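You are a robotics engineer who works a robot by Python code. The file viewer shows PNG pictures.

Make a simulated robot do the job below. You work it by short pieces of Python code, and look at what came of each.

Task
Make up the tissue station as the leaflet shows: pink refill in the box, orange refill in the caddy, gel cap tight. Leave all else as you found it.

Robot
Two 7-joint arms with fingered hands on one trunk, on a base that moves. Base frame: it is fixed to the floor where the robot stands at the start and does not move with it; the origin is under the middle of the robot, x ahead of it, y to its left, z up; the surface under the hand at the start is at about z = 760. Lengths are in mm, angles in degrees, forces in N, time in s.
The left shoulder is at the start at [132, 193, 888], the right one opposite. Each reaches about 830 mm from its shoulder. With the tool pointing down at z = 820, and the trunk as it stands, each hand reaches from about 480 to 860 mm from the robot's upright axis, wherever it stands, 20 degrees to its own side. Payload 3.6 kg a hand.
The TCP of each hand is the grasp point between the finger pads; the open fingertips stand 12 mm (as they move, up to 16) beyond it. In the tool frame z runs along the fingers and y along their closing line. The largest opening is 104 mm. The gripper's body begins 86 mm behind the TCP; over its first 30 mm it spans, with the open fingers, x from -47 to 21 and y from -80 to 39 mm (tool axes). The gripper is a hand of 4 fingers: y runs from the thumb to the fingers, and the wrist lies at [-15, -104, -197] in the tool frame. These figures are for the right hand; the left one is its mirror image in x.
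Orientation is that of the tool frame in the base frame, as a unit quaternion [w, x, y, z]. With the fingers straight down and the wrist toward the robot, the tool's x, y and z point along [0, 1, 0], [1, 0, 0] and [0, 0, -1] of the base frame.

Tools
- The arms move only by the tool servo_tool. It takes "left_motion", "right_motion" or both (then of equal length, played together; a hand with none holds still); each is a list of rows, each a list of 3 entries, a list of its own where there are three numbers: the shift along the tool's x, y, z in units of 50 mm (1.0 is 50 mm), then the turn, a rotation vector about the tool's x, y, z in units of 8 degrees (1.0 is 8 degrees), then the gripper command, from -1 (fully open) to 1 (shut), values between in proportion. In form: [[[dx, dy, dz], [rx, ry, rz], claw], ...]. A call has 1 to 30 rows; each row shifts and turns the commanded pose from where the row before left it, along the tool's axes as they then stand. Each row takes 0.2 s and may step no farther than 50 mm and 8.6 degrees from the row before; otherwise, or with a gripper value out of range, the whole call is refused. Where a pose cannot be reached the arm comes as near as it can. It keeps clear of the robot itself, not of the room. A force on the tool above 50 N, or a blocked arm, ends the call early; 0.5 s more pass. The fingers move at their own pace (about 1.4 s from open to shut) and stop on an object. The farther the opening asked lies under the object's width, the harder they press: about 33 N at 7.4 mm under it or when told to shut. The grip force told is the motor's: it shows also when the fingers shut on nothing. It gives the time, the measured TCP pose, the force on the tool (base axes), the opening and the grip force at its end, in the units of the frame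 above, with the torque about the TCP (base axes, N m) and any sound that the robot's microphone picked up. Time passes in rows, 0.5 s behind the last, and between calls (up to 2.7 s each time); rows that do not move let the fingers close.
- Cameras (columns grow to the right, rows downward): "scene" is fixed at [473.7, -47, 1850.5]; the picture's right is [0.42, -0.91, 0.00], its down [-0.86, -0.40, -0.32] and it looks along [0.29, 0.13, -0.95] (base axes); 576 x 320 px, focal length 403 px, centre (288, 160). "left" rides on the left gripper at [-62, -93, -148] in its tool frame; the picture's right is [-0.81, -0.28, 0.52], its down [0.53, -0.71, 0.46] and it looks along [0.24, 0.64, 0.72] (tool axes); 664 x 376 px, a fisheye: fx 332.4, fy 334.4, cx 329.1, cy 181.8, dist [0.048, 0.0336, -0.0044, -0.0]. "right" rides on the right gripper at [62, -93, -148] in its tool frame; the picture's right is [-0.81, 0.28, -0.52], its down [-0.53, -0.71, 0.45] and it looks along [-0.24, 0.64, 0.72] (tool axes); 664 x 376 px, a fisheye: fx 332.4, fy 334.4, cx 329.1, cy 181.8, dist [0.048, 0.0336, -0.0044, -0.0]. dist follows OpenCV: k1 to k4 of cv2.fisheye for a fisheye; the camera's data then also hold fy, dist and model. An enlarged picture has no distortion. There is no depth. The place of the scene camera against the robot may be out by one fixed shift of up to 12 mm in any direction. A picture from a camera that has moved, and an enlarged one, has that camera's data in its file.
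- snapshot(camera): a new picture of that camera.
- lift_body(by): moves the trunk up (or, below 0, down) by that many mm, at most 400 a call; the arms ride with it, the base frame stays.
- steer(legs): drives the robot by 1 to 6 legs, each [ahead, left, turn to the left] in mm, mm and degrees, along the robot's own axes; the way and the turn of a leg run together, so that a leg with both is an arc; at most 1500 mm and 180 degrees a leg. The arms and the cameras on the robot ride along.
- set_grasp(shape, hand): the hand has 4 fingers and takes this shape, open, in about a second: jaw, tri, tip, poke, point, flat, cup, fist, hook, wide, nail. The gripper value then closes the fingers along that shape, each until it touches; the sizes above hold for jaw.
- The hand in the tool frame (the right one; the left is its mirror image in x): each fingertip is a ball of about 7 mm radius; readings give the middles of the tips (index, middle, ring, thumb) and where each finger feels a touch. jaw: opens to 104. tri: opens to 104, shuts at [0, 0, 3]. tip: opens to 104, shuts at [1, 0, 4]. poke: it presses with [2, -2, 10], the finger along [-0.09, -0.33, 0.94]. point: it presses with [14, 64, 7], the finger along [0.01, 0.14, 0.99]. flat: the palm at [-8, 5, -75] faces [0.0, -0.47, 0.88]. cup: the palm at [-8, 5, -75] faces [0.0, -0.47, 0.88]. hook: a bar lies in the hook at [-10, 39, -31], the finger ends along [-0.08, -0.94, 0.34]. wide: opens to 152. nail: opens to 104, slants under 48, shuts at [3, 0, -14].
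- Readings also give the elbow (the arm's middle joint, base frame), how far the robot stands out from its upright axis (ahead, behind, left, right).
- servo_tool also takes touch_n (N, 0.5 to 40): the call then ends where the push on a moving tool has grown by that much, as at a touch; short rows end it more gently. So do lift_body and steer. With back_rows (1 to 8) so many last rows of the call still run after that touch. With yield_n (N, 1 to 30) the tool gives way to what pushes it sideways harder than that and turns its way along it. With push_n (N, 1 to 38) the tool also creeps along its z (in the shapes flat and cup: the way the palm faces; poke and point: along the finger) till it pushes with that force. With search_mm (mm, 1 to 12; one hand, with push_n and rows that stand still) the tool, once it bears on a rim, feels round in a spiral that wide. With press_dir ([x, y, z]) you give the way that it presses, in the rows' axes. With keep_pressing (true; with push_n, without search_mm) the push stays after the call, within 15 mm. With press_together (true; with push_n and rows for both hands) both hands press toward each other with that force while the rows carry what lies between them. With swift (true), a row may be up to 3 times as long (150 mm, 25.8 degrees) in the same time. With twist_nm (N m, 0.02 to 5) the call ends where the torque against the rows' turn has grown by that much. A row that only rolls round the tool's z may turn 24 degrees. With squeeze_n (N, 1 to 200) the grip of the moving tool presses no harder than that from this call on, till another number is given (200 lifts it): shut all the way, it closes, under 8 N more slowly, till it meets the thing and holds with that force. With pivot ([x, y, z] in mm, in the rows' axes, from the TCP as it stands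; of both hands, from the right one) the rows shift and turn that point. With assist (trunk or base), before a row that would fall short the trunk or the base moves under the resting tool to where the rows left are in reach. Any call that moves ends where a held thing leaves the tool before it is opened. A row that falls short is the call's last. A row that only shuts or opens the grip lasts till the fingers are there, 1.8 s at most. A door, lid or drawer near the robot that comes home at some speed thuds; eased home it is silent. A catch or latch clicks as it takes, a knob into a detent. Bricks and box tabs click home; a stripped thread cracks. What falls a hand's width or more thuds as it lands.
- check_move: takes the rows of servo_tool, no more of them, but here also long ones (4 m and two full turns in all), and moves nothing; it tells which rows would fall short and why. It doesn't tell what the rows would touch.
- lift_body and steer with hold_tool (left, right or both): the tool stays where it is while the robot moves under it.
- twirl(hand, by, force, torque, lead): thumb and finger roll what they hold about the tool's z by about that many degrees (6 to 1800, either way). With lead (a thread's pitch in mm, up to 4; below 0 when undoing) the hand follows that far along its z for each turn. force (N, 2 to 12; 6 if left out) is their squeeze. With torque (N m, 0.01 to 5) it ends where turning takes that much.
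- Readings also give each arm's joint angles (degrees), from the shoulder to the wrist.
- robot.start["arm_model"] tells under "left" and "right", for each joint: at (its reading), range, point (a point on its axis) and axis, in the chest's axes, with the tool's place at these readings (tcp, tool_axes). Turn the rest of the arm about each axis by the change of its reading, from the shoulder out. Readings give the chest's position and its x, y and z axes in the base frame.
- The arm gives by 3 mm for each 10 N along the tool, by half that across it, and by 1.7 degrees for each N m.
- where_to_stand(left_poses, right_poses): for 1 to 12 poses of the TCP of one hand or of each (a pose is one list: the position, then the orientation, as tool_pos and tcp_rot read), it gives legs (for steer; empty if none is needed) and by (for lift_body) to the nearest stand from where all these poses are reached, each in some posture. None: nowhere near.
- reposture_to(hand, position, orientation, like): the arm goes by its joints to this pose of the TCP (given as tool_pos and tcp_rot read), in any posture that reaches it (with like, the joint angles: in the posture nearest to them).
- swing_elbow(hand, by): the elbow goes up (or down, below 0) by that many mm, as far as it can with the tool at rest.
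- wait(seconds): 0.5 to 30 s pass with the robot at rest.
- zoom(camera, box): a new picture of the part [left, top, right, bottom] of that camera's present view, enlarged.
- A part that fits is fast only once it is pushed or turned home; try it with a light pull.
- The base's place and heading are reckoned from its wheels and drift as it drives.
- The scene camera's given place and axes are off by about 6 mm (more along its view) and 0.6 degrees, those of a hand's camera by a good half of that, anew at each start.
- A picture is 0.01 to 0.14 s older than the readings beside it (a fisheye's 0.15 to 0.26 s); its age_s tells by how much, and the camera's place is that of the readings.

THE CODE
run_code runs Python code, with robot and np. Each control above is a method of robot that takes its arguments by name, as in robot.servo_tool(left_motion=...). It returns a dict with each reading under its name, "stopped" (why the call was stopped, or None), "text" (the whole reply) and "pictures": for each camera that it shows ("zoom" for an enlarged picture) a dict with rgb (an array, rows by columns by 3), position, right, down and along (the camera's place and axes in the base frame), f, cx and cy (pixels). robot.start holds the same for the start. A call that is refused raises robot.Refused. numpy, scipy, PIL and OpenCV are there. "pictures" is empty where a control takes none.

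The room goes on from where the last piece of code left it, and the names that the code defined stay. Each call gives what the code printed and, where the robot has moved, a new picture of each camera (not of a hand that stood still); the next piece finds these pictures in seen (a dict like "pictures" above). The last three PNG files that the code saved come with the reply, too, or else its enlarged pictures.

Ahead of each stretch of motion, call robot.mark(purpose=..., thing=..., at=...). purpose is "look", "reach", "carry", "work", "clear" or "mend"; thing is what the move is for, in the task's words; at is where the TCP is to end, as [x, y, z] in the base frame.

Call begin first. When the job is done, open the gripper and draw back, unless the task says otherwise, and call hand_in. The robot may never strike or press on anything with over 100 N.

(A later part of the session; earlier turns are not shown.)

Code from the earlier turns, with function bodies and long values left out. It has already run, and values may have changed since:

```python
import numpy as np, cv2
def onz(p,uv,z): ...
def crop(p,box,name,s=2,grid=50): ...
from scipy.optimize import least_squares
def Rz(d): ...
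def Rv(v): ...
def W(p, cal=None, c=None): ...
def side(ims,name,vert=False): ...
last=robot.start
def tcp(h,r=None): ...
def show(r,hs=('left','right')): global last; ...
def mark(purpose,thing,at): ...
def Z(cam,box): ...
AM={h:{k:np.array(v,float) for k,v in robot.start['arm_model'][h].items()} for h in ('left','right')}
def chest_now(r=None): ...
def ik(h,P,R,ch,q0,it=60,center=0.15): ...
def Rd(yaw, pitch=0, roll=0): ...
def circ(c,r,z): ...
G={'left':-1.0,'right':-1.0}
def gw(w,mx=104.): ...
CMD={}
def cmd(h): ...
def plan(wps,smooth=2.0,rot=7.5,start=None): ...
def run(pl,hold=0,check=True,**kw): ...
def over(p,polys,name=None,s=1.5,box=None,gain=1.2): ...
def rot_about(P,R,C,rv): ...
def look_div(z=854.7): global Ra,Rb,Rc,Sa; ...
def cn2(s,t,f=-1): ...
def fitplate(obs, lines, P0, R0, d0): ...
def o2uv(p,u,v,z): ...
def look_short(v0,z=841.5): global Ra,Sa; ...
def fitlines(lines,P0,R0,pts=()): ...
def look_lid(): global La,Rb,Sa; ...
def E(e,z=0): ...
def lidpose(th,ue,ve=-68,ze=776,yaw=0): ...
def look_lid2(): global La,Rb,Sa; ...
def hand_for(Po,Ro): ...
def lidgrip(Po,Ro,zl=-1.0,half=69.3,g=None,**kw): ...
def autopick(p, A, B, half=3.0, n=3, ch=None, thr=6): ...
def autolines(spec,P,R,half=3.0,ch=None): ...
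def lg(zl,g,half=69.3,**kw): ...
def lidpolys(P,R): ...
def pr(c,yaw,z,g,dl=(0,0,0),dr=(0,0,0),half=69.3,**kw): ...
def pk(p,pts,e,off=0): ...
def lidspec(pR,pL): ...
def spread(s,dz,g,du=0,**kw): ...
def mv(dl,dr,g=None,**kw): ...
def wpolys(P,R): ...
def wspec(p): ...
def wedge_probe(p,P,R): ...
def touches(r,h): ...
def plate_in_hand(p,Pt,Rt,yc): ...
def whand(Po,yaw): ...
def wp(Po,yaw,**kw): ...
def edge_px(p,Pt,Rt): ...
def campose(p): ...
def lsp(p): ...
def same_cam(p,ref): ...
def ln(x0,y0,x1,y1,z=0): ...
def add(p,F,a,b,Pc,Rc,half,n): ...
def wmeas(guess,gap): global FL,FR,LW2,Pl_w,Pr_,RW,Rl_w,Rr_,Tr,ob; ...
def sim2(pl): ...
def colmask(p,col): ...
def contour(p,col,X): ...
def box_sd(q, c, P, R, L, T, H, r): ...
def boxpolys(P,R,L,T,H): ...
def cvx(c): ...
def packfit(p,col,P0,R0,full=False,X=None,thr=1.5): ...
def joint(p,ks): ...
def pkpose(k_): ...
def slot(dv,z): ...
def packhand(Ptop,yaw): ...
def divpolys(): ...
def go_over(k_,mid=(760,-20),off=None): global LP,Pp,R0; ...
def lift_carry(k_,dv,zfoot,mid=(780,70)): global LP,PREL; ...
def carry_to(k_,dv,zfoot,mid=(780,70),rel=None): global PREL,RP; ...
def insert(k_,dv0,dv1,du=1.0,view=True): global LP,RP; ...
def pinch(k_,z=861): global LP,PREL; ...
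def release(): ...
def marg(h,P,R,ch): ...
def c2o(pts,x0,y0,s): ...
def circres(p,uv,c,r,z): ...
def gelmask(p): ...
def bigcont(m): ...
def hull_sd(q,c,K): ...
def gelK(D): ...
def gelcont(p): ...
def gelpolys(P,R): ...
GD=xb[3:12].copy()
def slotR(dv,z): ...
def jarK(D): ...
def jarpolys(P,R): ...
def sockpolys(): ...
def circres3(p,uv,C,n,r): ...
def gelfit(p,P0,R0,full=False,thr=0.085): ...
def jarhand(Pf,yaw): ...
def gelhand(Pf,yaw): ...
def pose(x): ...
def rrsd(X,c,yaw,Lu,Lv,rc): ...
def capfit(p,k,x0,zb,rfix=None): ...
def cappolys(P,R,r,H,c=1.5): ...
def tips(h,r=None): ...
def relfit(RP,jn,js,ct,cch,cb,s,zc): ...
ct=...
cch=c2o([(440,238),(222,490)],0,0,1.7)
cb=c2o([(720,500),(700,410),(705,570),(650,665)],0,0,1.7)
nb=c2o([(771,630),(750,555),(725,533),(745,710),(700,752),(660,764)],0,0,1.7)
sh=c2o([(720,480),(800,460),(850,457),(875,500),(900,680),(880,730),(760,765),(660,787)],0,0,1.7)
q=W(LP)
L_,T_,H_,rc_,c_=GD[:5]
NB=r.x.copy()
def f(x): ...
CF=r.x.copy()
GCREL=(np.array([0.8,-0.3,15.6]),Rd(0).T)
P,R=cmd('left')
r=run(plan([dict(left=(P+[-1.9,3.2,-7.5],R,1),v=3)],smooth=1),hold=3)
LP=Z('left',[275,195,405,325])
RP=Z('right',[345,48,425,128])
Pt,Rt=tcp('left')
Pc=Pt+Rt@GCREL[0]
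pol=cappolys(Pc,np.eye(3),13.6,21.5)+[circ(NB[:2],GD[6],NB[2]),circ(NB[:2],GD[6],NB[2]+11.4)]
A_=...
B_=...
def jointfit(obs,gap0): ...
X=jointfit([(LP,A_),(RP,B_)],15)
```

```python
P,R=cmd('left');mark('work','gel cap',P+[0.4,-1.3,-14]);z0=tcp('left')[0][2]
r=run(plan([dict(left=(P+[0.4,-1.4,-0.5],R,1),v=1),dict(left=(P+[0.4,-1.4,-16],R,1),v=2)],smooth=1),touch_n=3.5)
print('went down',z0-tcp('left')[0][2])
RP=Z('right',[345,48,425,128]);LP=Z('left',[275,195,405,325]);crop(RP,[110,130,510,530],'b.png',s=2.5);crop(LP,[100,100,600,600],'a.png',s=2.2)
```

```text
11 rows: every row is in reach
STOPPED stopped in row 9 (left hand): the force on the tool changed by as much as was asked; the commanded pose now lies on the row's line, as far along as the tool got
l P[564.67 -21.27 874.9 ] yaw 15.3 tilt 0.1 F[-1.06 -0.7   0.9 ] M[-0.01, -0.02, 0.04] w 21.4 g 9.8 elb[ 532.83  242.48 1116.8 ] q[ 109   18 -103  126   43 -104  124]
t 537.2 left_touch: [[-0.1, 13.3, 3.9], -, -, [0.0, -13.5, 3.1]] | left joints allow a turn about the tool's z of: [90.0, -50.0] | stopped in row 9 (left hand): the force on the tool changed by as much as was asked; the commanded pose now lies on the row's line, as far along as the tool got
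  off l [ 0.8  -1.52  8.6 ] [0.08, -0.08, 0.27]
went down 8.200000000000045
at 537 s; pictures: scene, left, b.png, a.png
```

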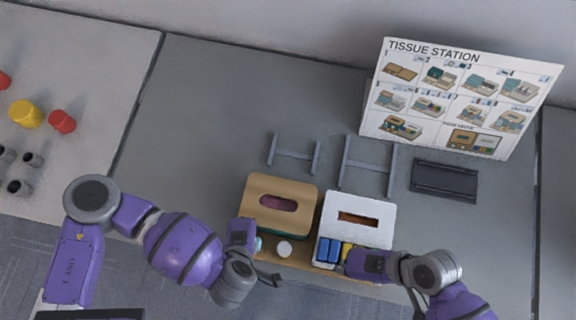

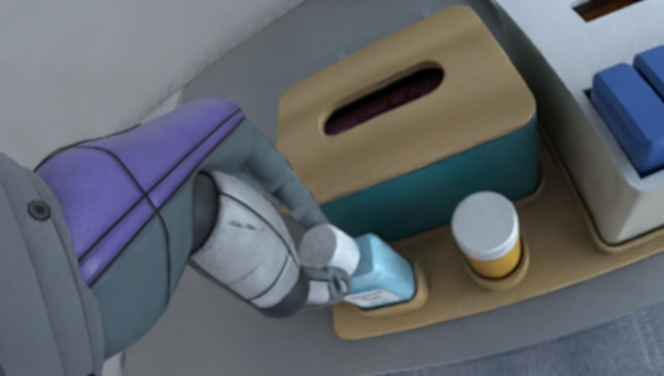

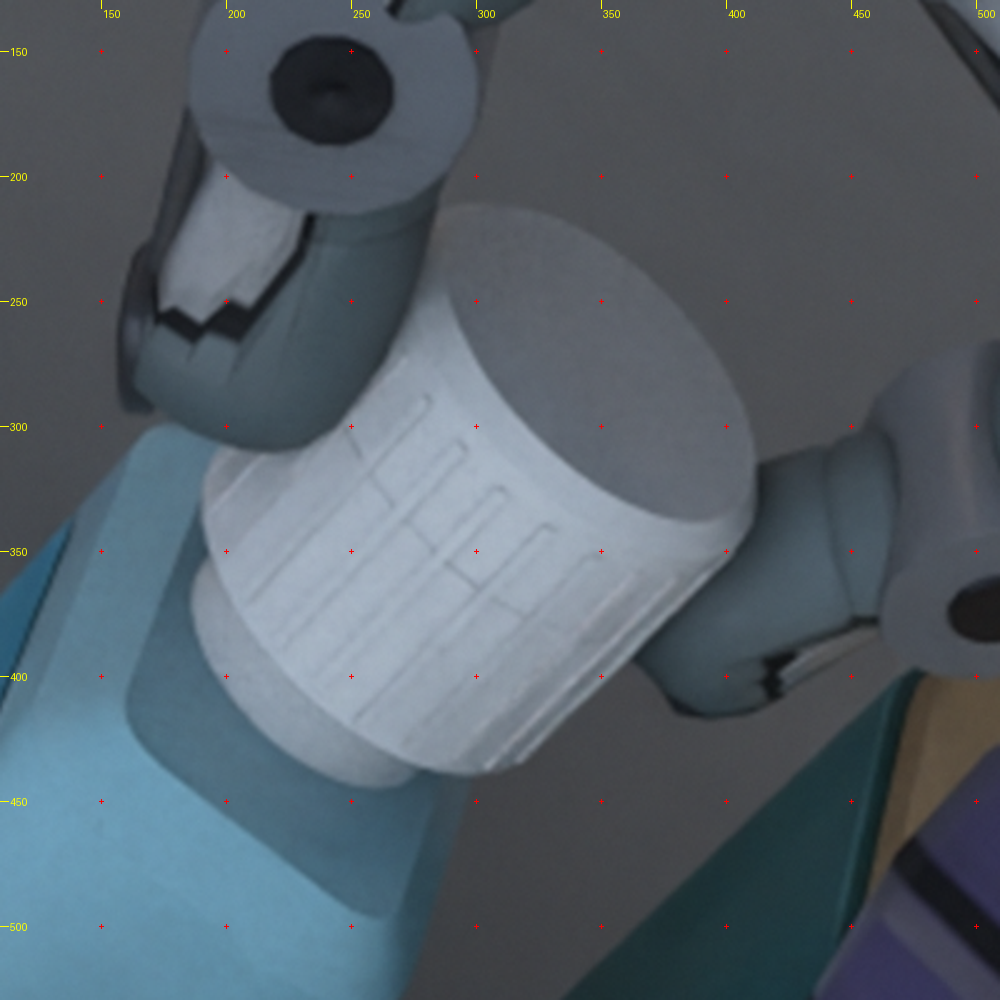

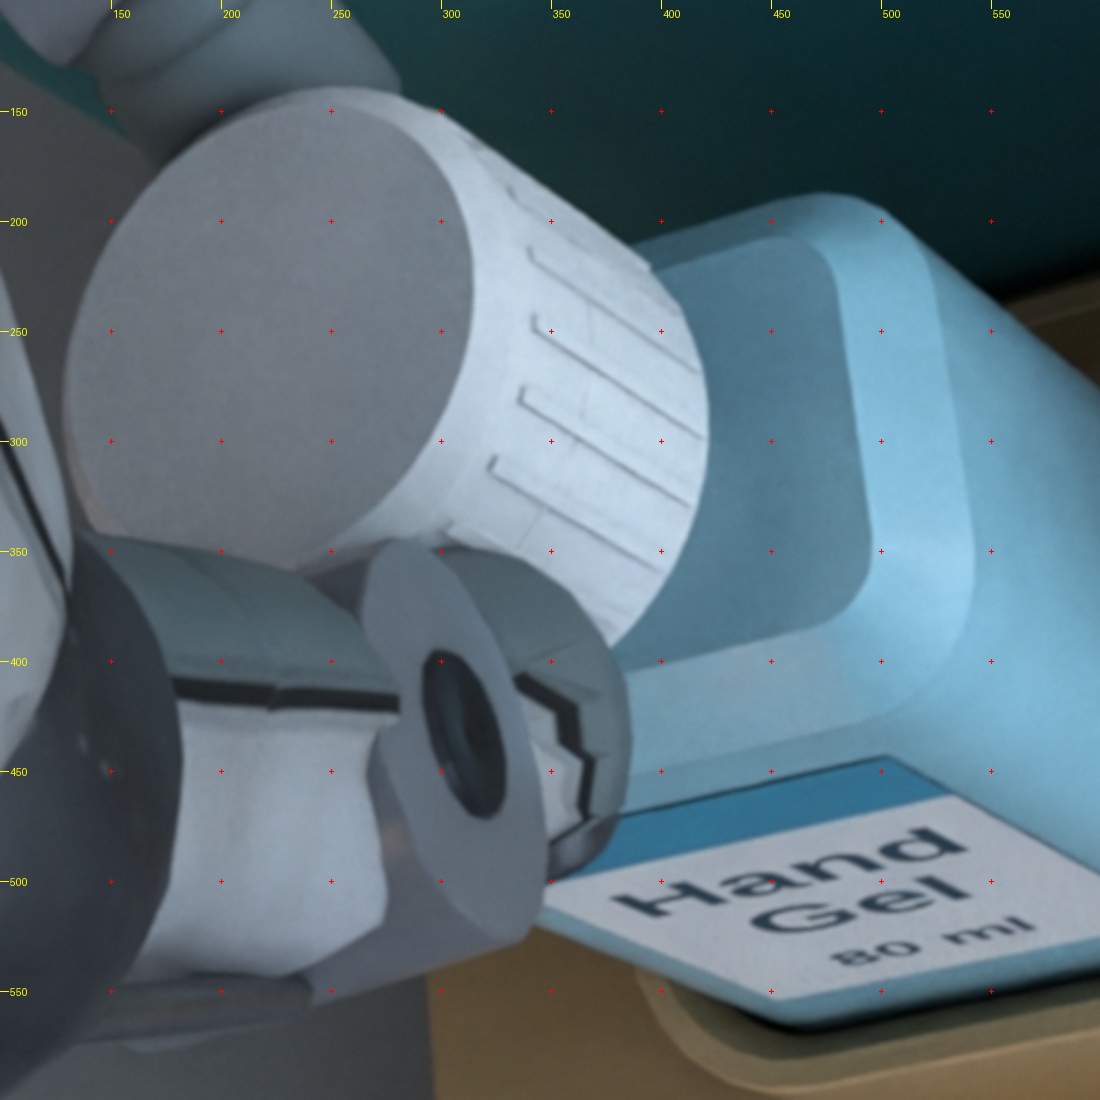

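```python
for n,d in ((22,1.5),(30,1.1)):
    t=robot.check_move(left_motion=[[[0,0,0],[0,0,d],1]]*n)['text'];print(n,d*8*n,t[:700])
q=np.array(last['left_joint angles']);P,R=tcp('left');chn=chest_now()
for a in range(0,291,15):
    q,err,mg,el=ik('left',P,Rz(-a)@R,chn,q,16,0.05)
    if a%30==0: print(a,round(err,1),round(mg.min()),q.round(),el.round())
print(AM['left']['range'].T)
```

```text
22 264.0 every row is in reach
left fingertips at the last pose, as now bent (base frame): [[550.0, 108.0, 871.0], [554.0, 87.0, 933.0], [540.0, 77.0, 941.0], [570.0, 78.0, 872.0]]
30 264.0 every row is in reach
left fingertips at the last pose, as now bent (base frame): [[550.0, 108.0, 871.0], [554.0, 87.0, 933.0], [540.0, 77.0, 941.0], [570.0, 78.0, 872.0]]
0 0.0 11 [ 109.   17. -104.  126.   44. -104.  125.] [ 535.  241. 1120.]
30 0.0 12 [ 113.   28. -108.  132.   36.  -82.   98.] [ 520.  296. 1138.]
60 0.0 14 [ 115.   37. -109.  130.   40.  -56.   65.] [ 498.  342. 1149.]
90 0.0 23 [ 122.   38. -115.  121.   70.  -33.   17.] [ 496.  347. 1180.]
120 0.0 35 [ 116.   36. -106.  109.  109.  -44.  -44.] [ 503.  334. 1154.]
150 0.0 47 [109.  28. -96.  95. 117. -68. -76.] [ 518.  296. 1123.]
180 0.0 27 [ 107.   18.  -93.   84.  117.  -88. -100.] [ 534.  244. 1114.]
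210 0.0 13 [ 109.    9.  -96.   79.  113. -102. -123.] [ 542.  196. 1120.]
240 0.0 7 [ 113.    3. -102.   81.  108. -108. -145.] [ 545.  163. 1138.]
270 0.0 6 [ 118.   -0. -108.   89.   99. -108. -166.] [ 545.  147. 1162.]
[[ -66.  -23. -147.    2. -164. -115. -172.]
 [ 170.  147.  147.  144.  164.  115.  172.]]
at 537 s; pictures: scene
```

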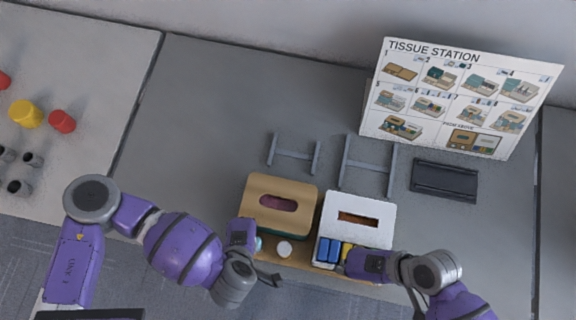

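```python
mark('work','gel cap',tcp('left')[0]+[0,0,-2])
r=robot.servo_tool(left_motion=[[[0,0,0],[0,0,0],1]]+[[[0,0,0],[0,0,1.1],1]]*15,push_n=4,twist_nm=0.2,squeeze_n=24,pivot=[0.4,-0.3,0]);CMD.pop('left',None);show(r,['left'])
RP=Z('right',[345,48,425,128]);LP=Z('left',[275,195,405,325]);side([over(LP,[],s=1.2,gain=1.2),over(RP,[],s=1.2,gain=1.2)],'a.png')
```

```text
l P[563.7  -21.07 871.8 ] yaw -116.8 tilt 0.5 F[0.22 0.06 3.4 ] M[-0.03, 0.04, 0.0] w 18.8 g 23.9 elb[ 514.07  314.96 1165.2 ] q[ 119   32 -110  103  121  -48  -64]
t 541.0 left_touch: [[0.2, 12.6, 3.6], -, -, [-0.8, -13.3, 1.8]] | left joints allow a turn about the tool's z of: [150.0, -30.0]
at 541 s; pictures: scene, left, a.png
```

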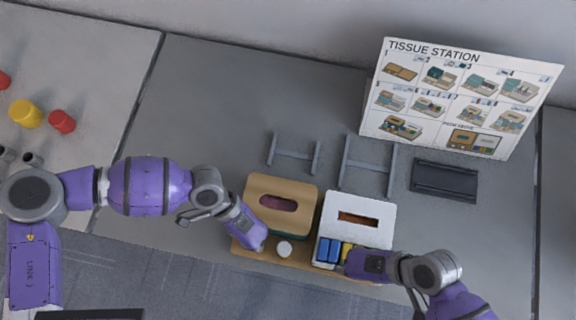

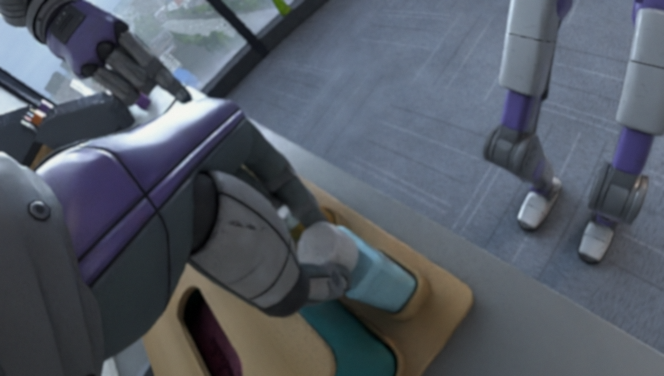

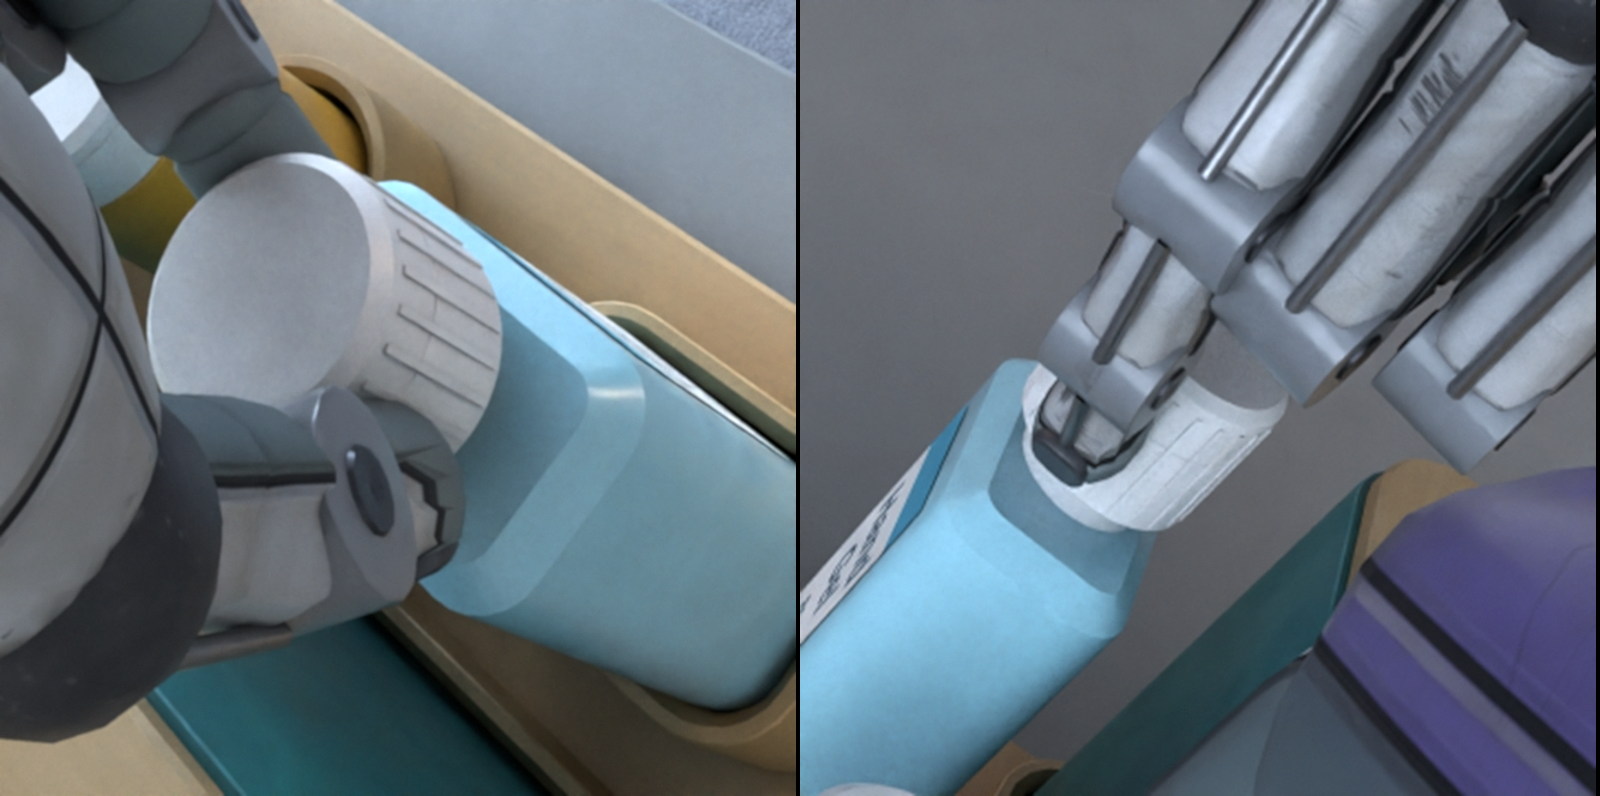

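```python
r=robot.servo_tool(left_motion=[[[0,0,0],[0,0,1.1],1]]*15,push_n=4,twist_nm=0.2,pivot=[0.4,-0.3,0]);CMD.pop('left',None);show(r,['left'])
RP=Z('right',[345,48,425,128]);LP=Z('left',[275,195,405,325]);side([over(LP,[],s=1.2,gain=1.2),over(RP,[],s=1.2,gain=1.2)],'a.png')
```

```text
l P[564.42 -21.52 870.7 ] yaw 111.2 tilt 0.2 F[-1.31  0.07  4.  ] M[0.04, 0.03, 0.02] w 18.5 g 23.9 elb[ 544.    151.46 1146.4 ] q[ 115    1 -106   87   99 -110 -162]
t 544.5 left_touch: [[0.0, 13.6, 3.0], -, -, [-0.2, -12.4, 1.6]] | left joints allow a turn about the tool's z of: [10.0, -320.0]
at 545 s; pictures: scene, left, a.png
```

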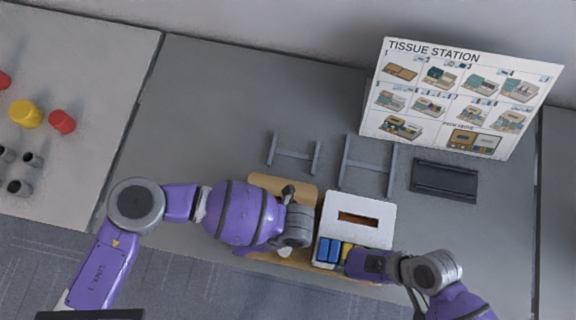

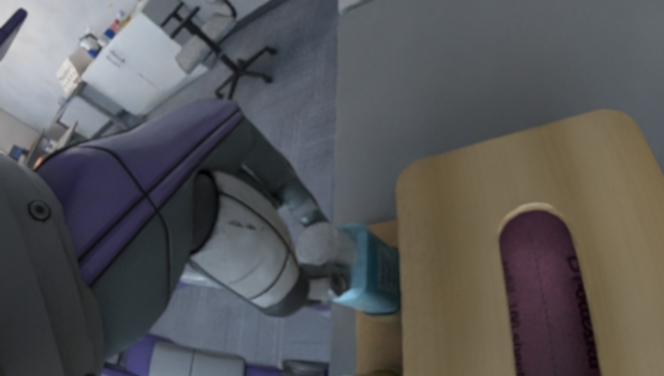

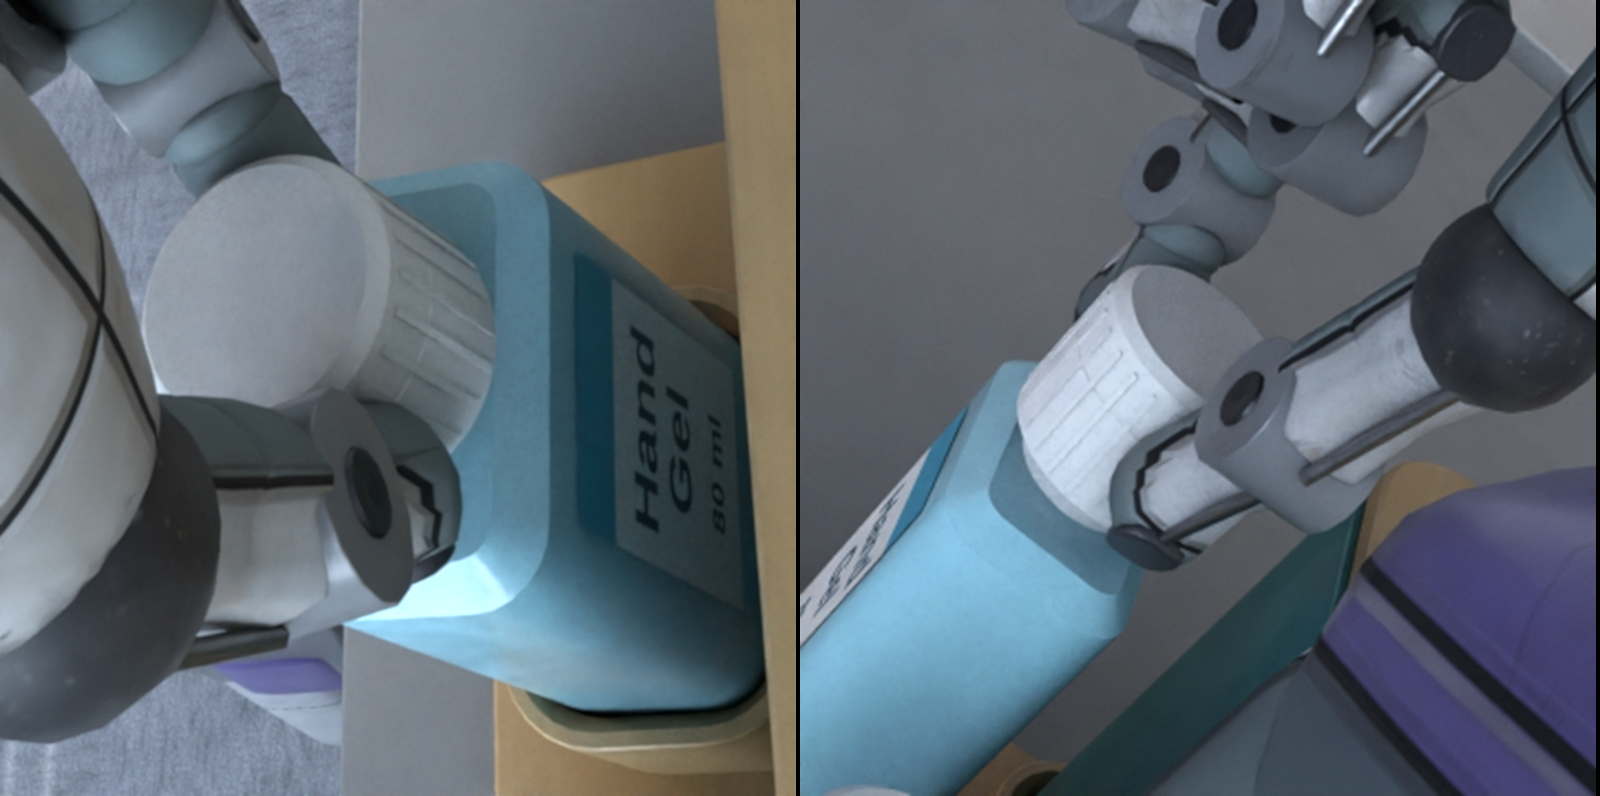

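```python
RPa=RP;crop(RPa,[130,180,450,500],'a.png',s=3)
N=X[9:12]
def capz(p,pts,rr,dz):
    f=lambda x:np.concatenate([circres(p,pts,N[:2]+np.array([0.98,-0.2])*x[1],rr,N[2]+x[0]+dz)])
    r=least_squares(f,[4,0.0]);return r.x.round(2),np.abs(r.fun).mean().round(2)
print('start top',capz(RPa,c2o([(447,290),(500,400),(590,490),(695,522),(755,480),(715,365),(620,255),(500,207)],110,130,2.5),12.05,21.5))
print('start foot',capz(RPa,c2o([(201,510),(230,595),(300,685),(400,758),(475,774)],110,130,2.5),13.6,0))
print('now top',capz(RPa,c2o([(333,300),(360,360),(400,395),(380,272),(430,305),(460,335)],0,0,1.2),12.05,21.5))
```

```text
start top (array([6.74, 0.29]), np.float64(0.27))
start foot (array([6.81, 0.16]), np.float64(0.08))
now top (array([4.51, 0.35]), np.float64(0.34))
at 545 s; pictures: a.png
```

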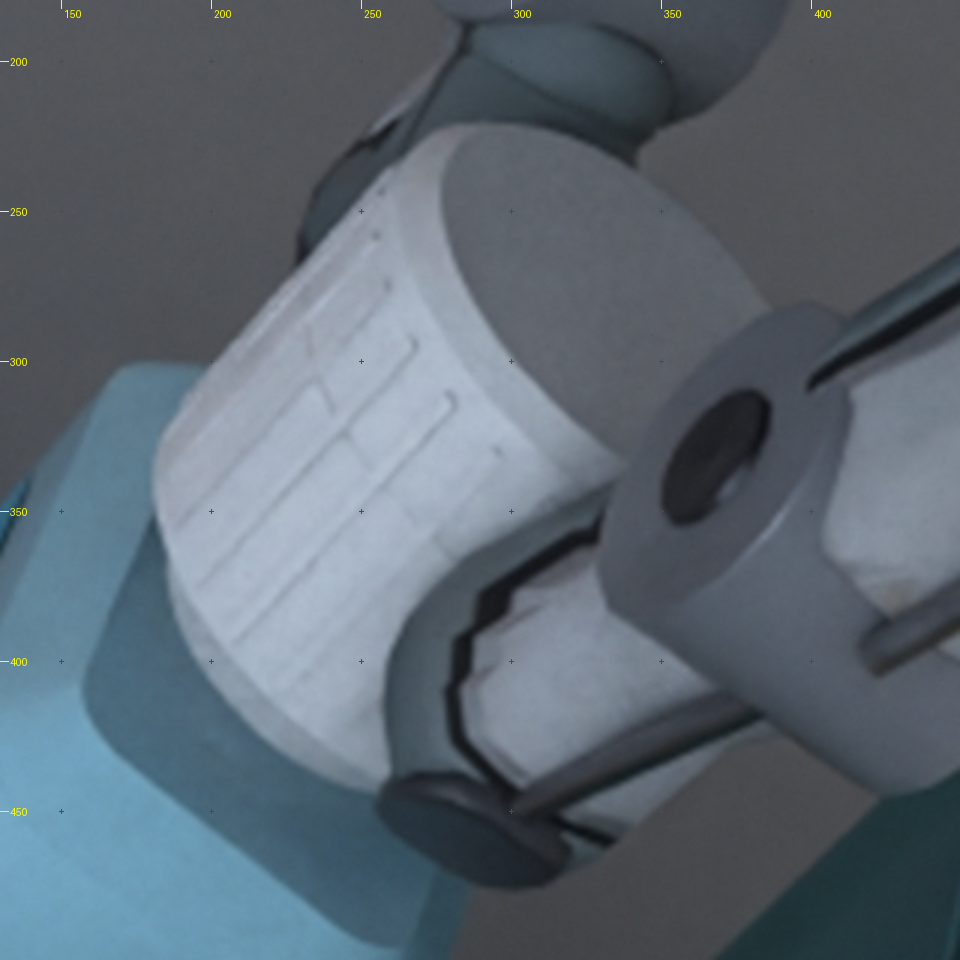

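```python
g=gw(39);mark('work','gel cap',tcp('left')[0]+[0,0,2])
rows=[[[0,0,0],[0,0,0],g],[[0,0,-0.06],[0,0,-0.7],g]]+[[[0,0,0],[0,0,-1.5],g]]*18+[[[0,0,0],[0,0,-0.8],g]]
print(robot.check_move(left_motion=rows)['text'][:200])
r=robot.servo_tool(left_motion=rows+[[[0,0,0],[0,0,0],g]]);G['left']=g;CMD.pop('left',None);show(r,['left'])
Pt,Rt=tcp('left');print('axis in tool',Rt.T@(np.array([564.2,-21.0,870])-Pt))
RP=Z('right',[345,48,425,128]);LP=Z('left',[275,195,405,325]);side([over(LP,tips('left'),s=1.2,gain=1.2),over(RP,[],s=1.2,gain=1.2)],'a.png')
```

```text
every row is in reach
left fingertips at the last pose, as now bent (base frame): [[575.0, 92.0, 868.0], [557.0, 103.0, 930.0], [559.0, 120.0, 938.0], [541.0, 98.0, 869.0]]
l P[566.8  -19.87 872.7 ] yaw -20.6 tilt 0.3 F[-0.47  0.71  0.2 ] M[0.01, 0.02, 0.02] w 39.8 g 0.0 elb[ 501.48  318.27 1103.8 ] q[ 104   32 -100  132   33  -81   85]
t 550.2 left joints allow a turn about the tool's z of: [60.0, -90.0]
axis in tool [-1.96 -2.05  2.7 ]
at 550 s; pictures: scene, left, a.png
```

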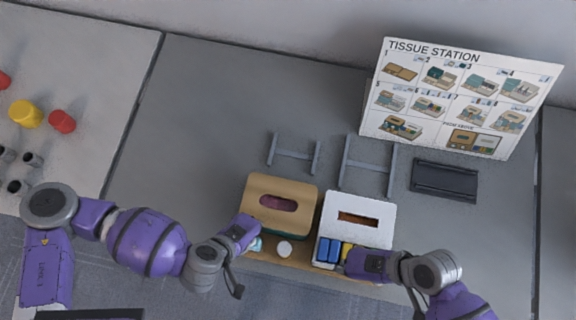

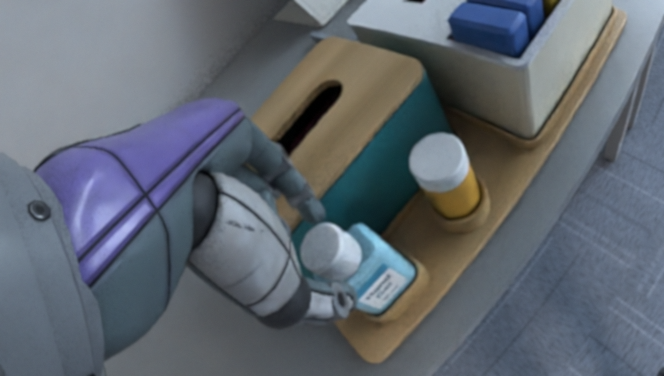

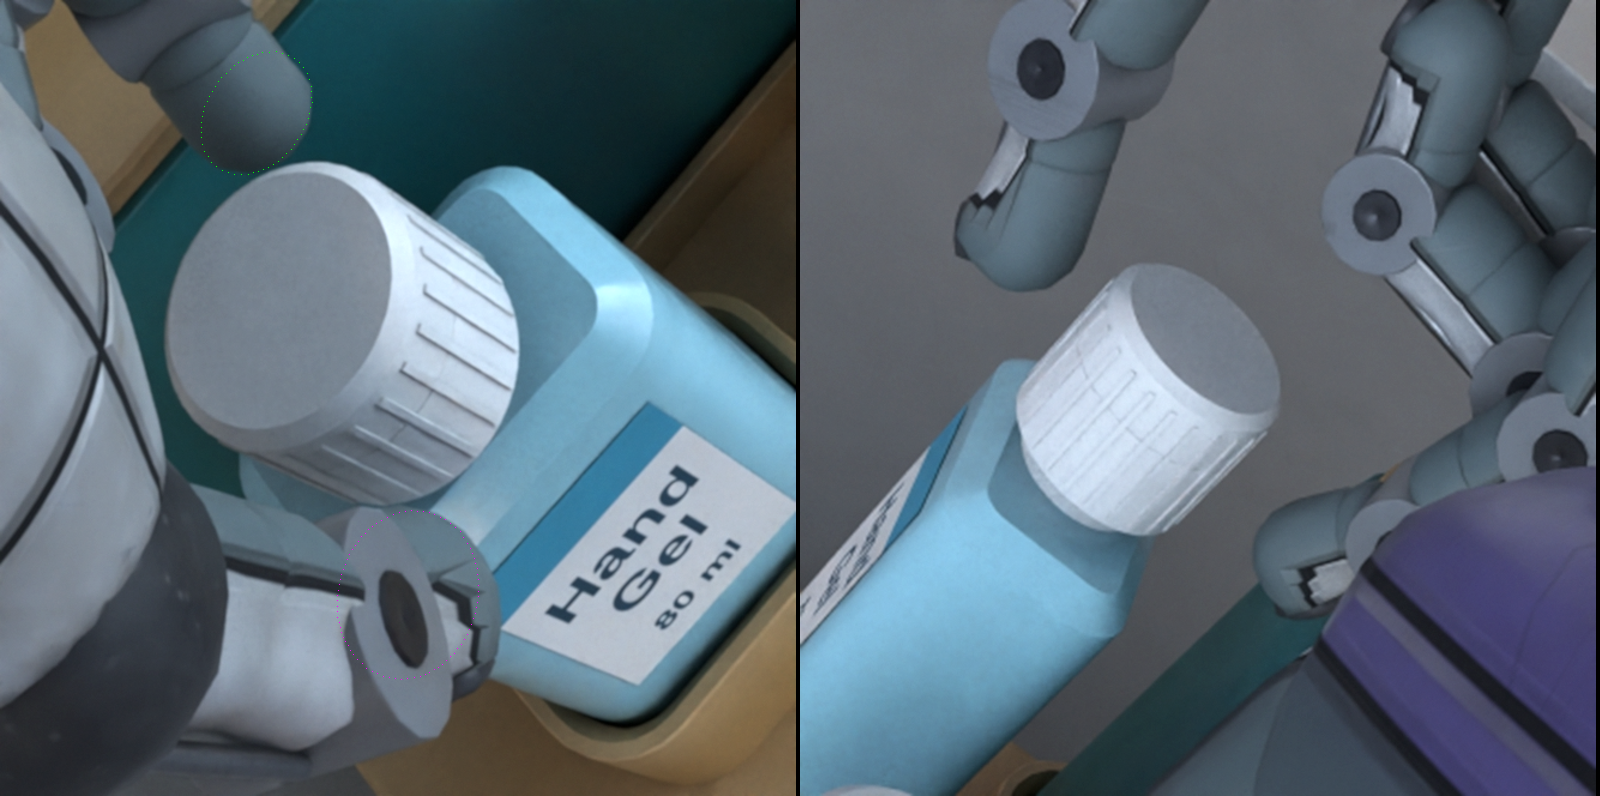

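```python
r=robot.servo_tool(left_motion=[[[-0.024,-0.016,0.01],[0,0,0],g],[[0,0,0],[0,0,0],1]],squeeze_n=26);G['left']=1;show(r,['left'])
rows=[[[0,0,0],[0,0,1.0],1]]*28
t=robot.check_move(left_motion=rows)['text'];print(t[:200])
if 'every row is in reach' in t and np.linalg.norm(r['left_force'] if 'left_force' in r else [0])<12:
    r=robot.servo_tool(left_motion=rows,push_n=4,twist_nm=0.2,pivot=[0.0,-0.3,0]);CMD.pop('left',None);show(r,['left'])
    RP=Z('right',[345,48,425,128]);LP=Z('left',[275,195,405,325]);side([over(LP,[],s=1.2,gain=1.2),over(RP,[],s=1.2,gain=1.2)],'a.png')
```

```text
l P[564.82 -20.07 870.1 ] yaw -20.7 tilt 0.3 F[-0.31 -0.04 -0.6 ] M[0.01, -0.01, 0.01] w 18.0 g 26.1 elb[ 498.16  318.03 1101.3 ] q[ 104   32 -100  132   33  -81   86]
t 552.1 left_touch: [[-0.2, 13.3, 4.2], -, -, [-0.3, -14.0, 2.6]] | left joints allow a turn about the tool's z of: [60.0, -90.0]
every row is in reach
left fingertips at the last pose, as now bent (base frame): [[549.0, 107.0, 868.0], [553.0, 85.0, 925.0], [542.0, 73.0, 933.0], [570.0, 80.0, 869.0]]
l P[563.42 -21.42 866.5 ] yaw 114.8 tilt 0.3 F[-0.96  0.81  4.8 ] M[0.04, 0.02, 0.03] w 17.9 g 26.1 elb[ 544.21  157.44 1133.1 ] q[ 112    2 -102   86   98 -112 -159]
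t 558.2 left_touch: [[0.2, 13.1, 4.4], -, -, [0.9, -13.7, 1.5]] | left joints allow a turn about the tool's z of: [20.0, -310.0]
at 558 s; pictures: scene, left, a.png
```

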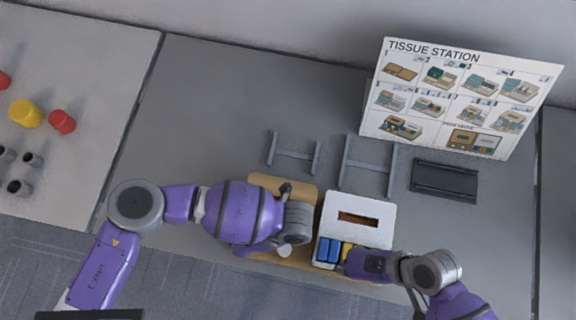

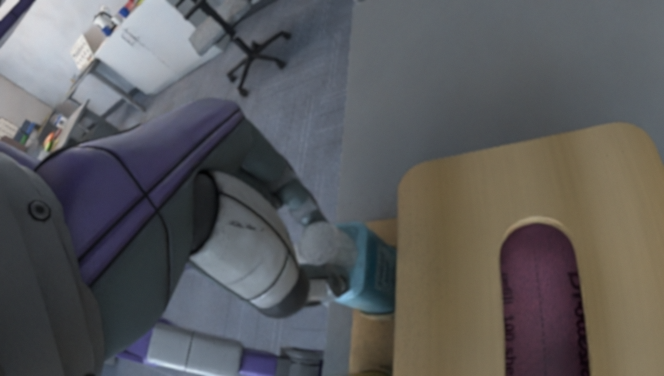

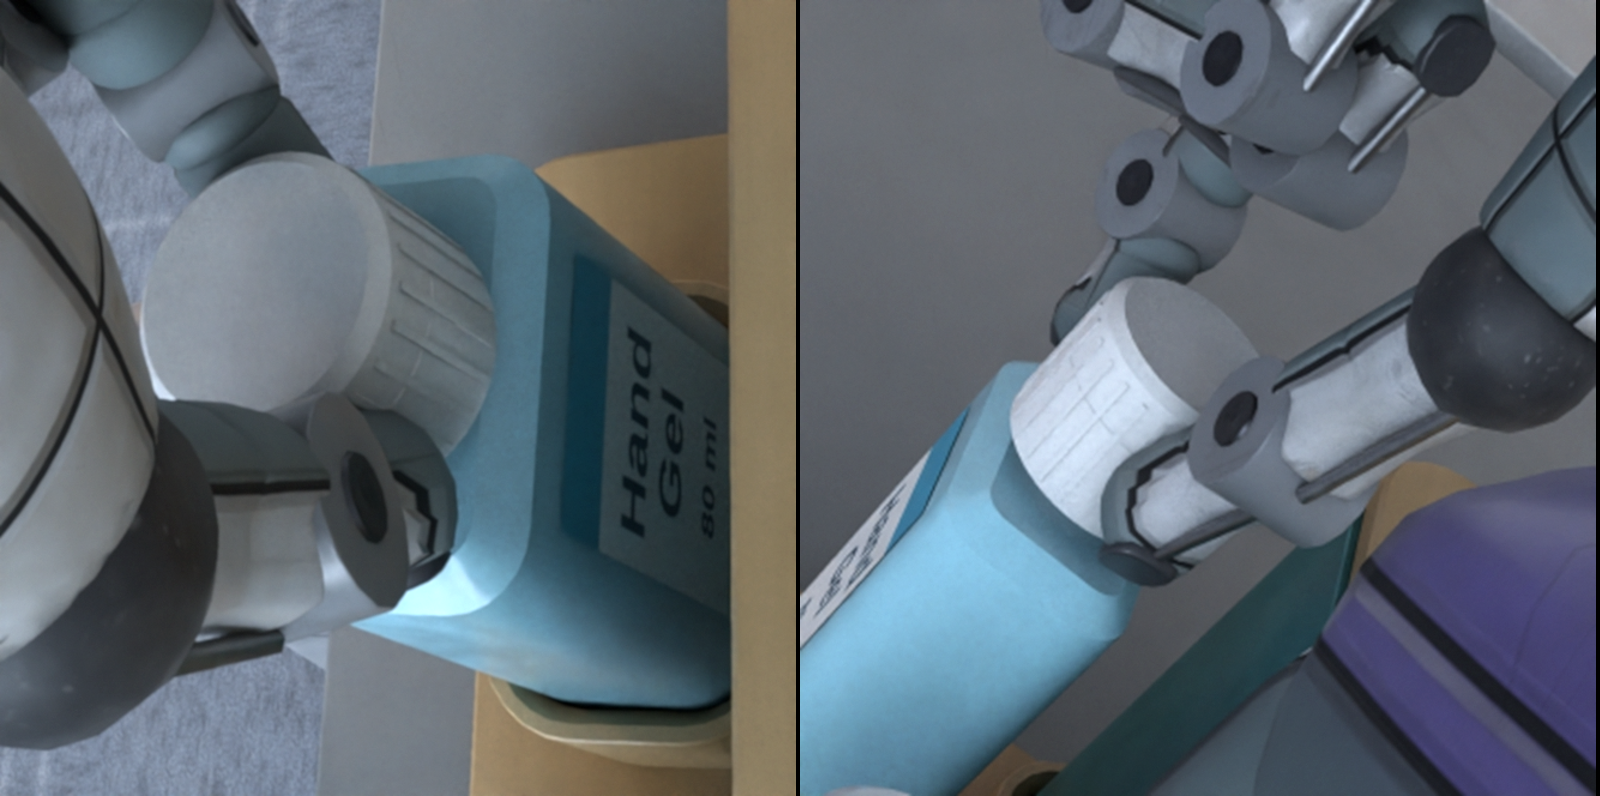

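```python
print('now top',capz(RP,c2o([(325,312),(352,372),(392,407),(372,282),(422,312),(452,345)],0,0,1.2),12.05,21.5))
rows=[[[0,0,0],[0,0,0],g],[[0,0,-0.1],[0,0,-0.7],g]]+[[[0,0,0],[0,0,-1.5],g]]*18+[[[0,0,0],[0,0,-0.4],g]]
mark('work','gel cap',tcp('left')[0]+[0,0,4])
r=robot.servo_tool(left_motion=rows+[[[0,0,0],[0,0,0],g]]);G['left']=g;CMD.pop('left',None);show(r,['left'])
Pt,Rt=tcp('left');print('axis in tool',Rt.T@(np.array([564.2,-21.0,870])-Pt))
RP=Z('right',[345,48,425,128]);LP=Z('left',[275,195,405,325]);side([over(LP,tips('left'),s=1.2,gain=1.2),over(RP,[],s=1.2,gain=1.2)],'a.png')
```

```text
now top (array([2.76, 0.43]), np.float64(0.17))
l P[563.14 -21.77 871.9 ] yaw -20.0 tilt 0.4 F[-0.74  0.87 -0.6 ] M[-0.06, -0.02, 0.01] w 38.0 g 0.0 elb[ 490.1  320.  1069.1] q[ 97  33 -93 132  31 -85  81]
t 564.1 left joints allow a turn about the tool's z of: [240.0, -90.0]
axis in tool [1.09 0.72 1.9 ]
at 564 s; pictures: scene, left, a.png
```

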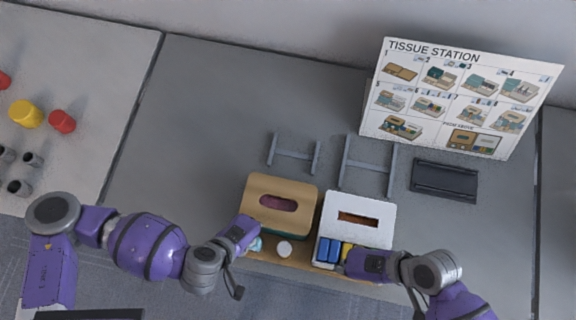

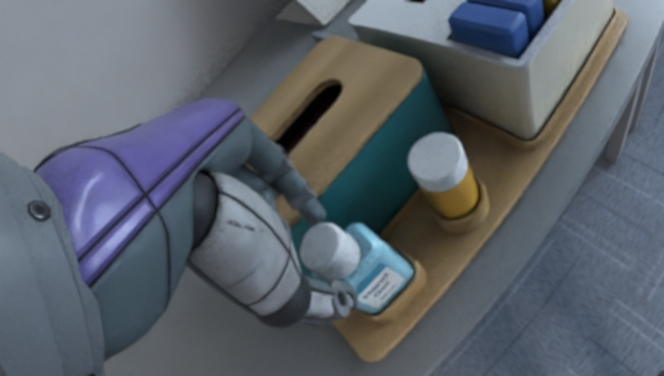

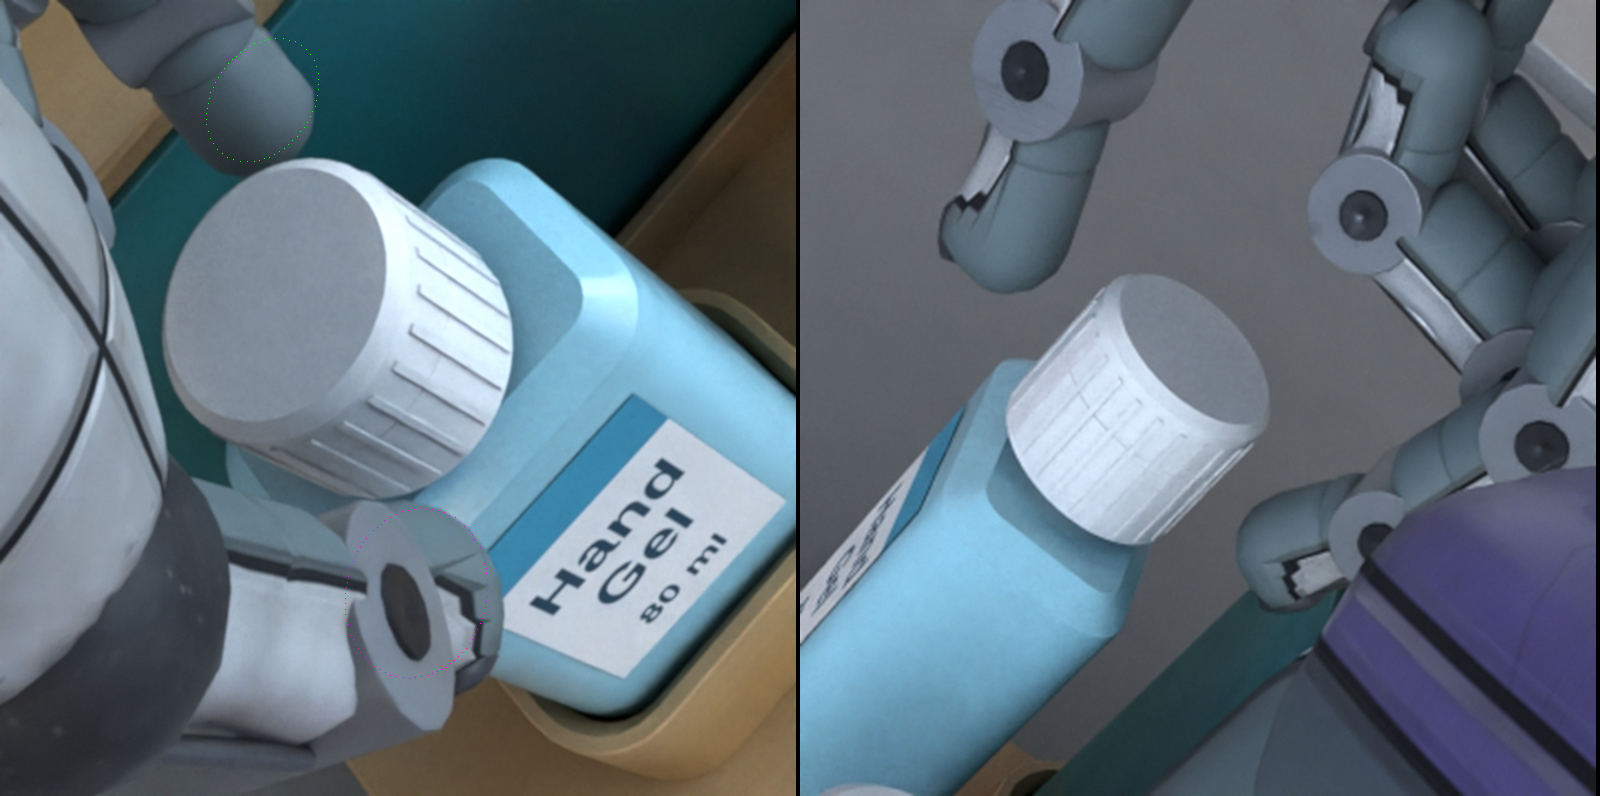

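```python
r=robot.servo_tool(left_motion=[[[-0.006,0,0.025],[0,0,0],g],[[0,0,0],[0,0,0],1]],squeeze_n=30);G['left']=1;show(r,['left'])
rows=[[[0,0,0],[0,0,1.0],1]]*28
t=robot.check_move(left_motion=rows)['text'];print(t[:200])
if 'every row is in reach' in t:
    r=robot.servo_tool(left_motion=rows,push_n=4,twist_nm=0.2,pivot=[0.0,-0.3,0]);CMD.pop('left',None);show(r,['left'])
    RP=Z('right',[345,48,425,128]);LP=Z('left',[275,195,405,325]);side([over(LP,[],s=1.2,gain=1.2),over(RP,[],s=1.2,gain=1.2)],'a.png')
```

```text
l P[563.03 -20.83 870.1 ] yaw -20.1 tilt 0.4 F[ 0.96  0.21 -0.4 ] M[-0.05, -0.06, -0.01] w 16.8 g 30.0 elb[ 490.1  320.  1069.1] q[ 97  33 -93 132  30 -85  81]
t 565.8 left_touch: [[0.1, 12.5, 3.8], -, -, [-0.4, -14.1, 2.0]] | left joints allow a turn about the tool's z of: [240.0, -90.0]
every row is in reach
left fingertips at the last pose, as now bent (base frame): [[549.0, 107.0, 866.0], [553.0, 87.0, 923.0], [542.0, 73.0, 931.0], [569.0, 80.0, 867.0]]
l P[562.35 -20.18 866.  ] yaw 116.1 tilt 0.2 F[-2.15 -2.01  3.6 ] M[0.04, 0.01, 0.11] w 16.8 g 29.7 elb[ 541.41  158.22 1119.7 ] q[ 109    2 -100   86   95 -114 -158]
t 572.0 left_touch: [[-0.1, 12.6, 4.0], -, -, [-2.4, -13.9, 1.5]] | left joints allow a turn about the tool's z of: [20.0, -310.0]
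at 572 s; pictures: scene, left, a.png
```

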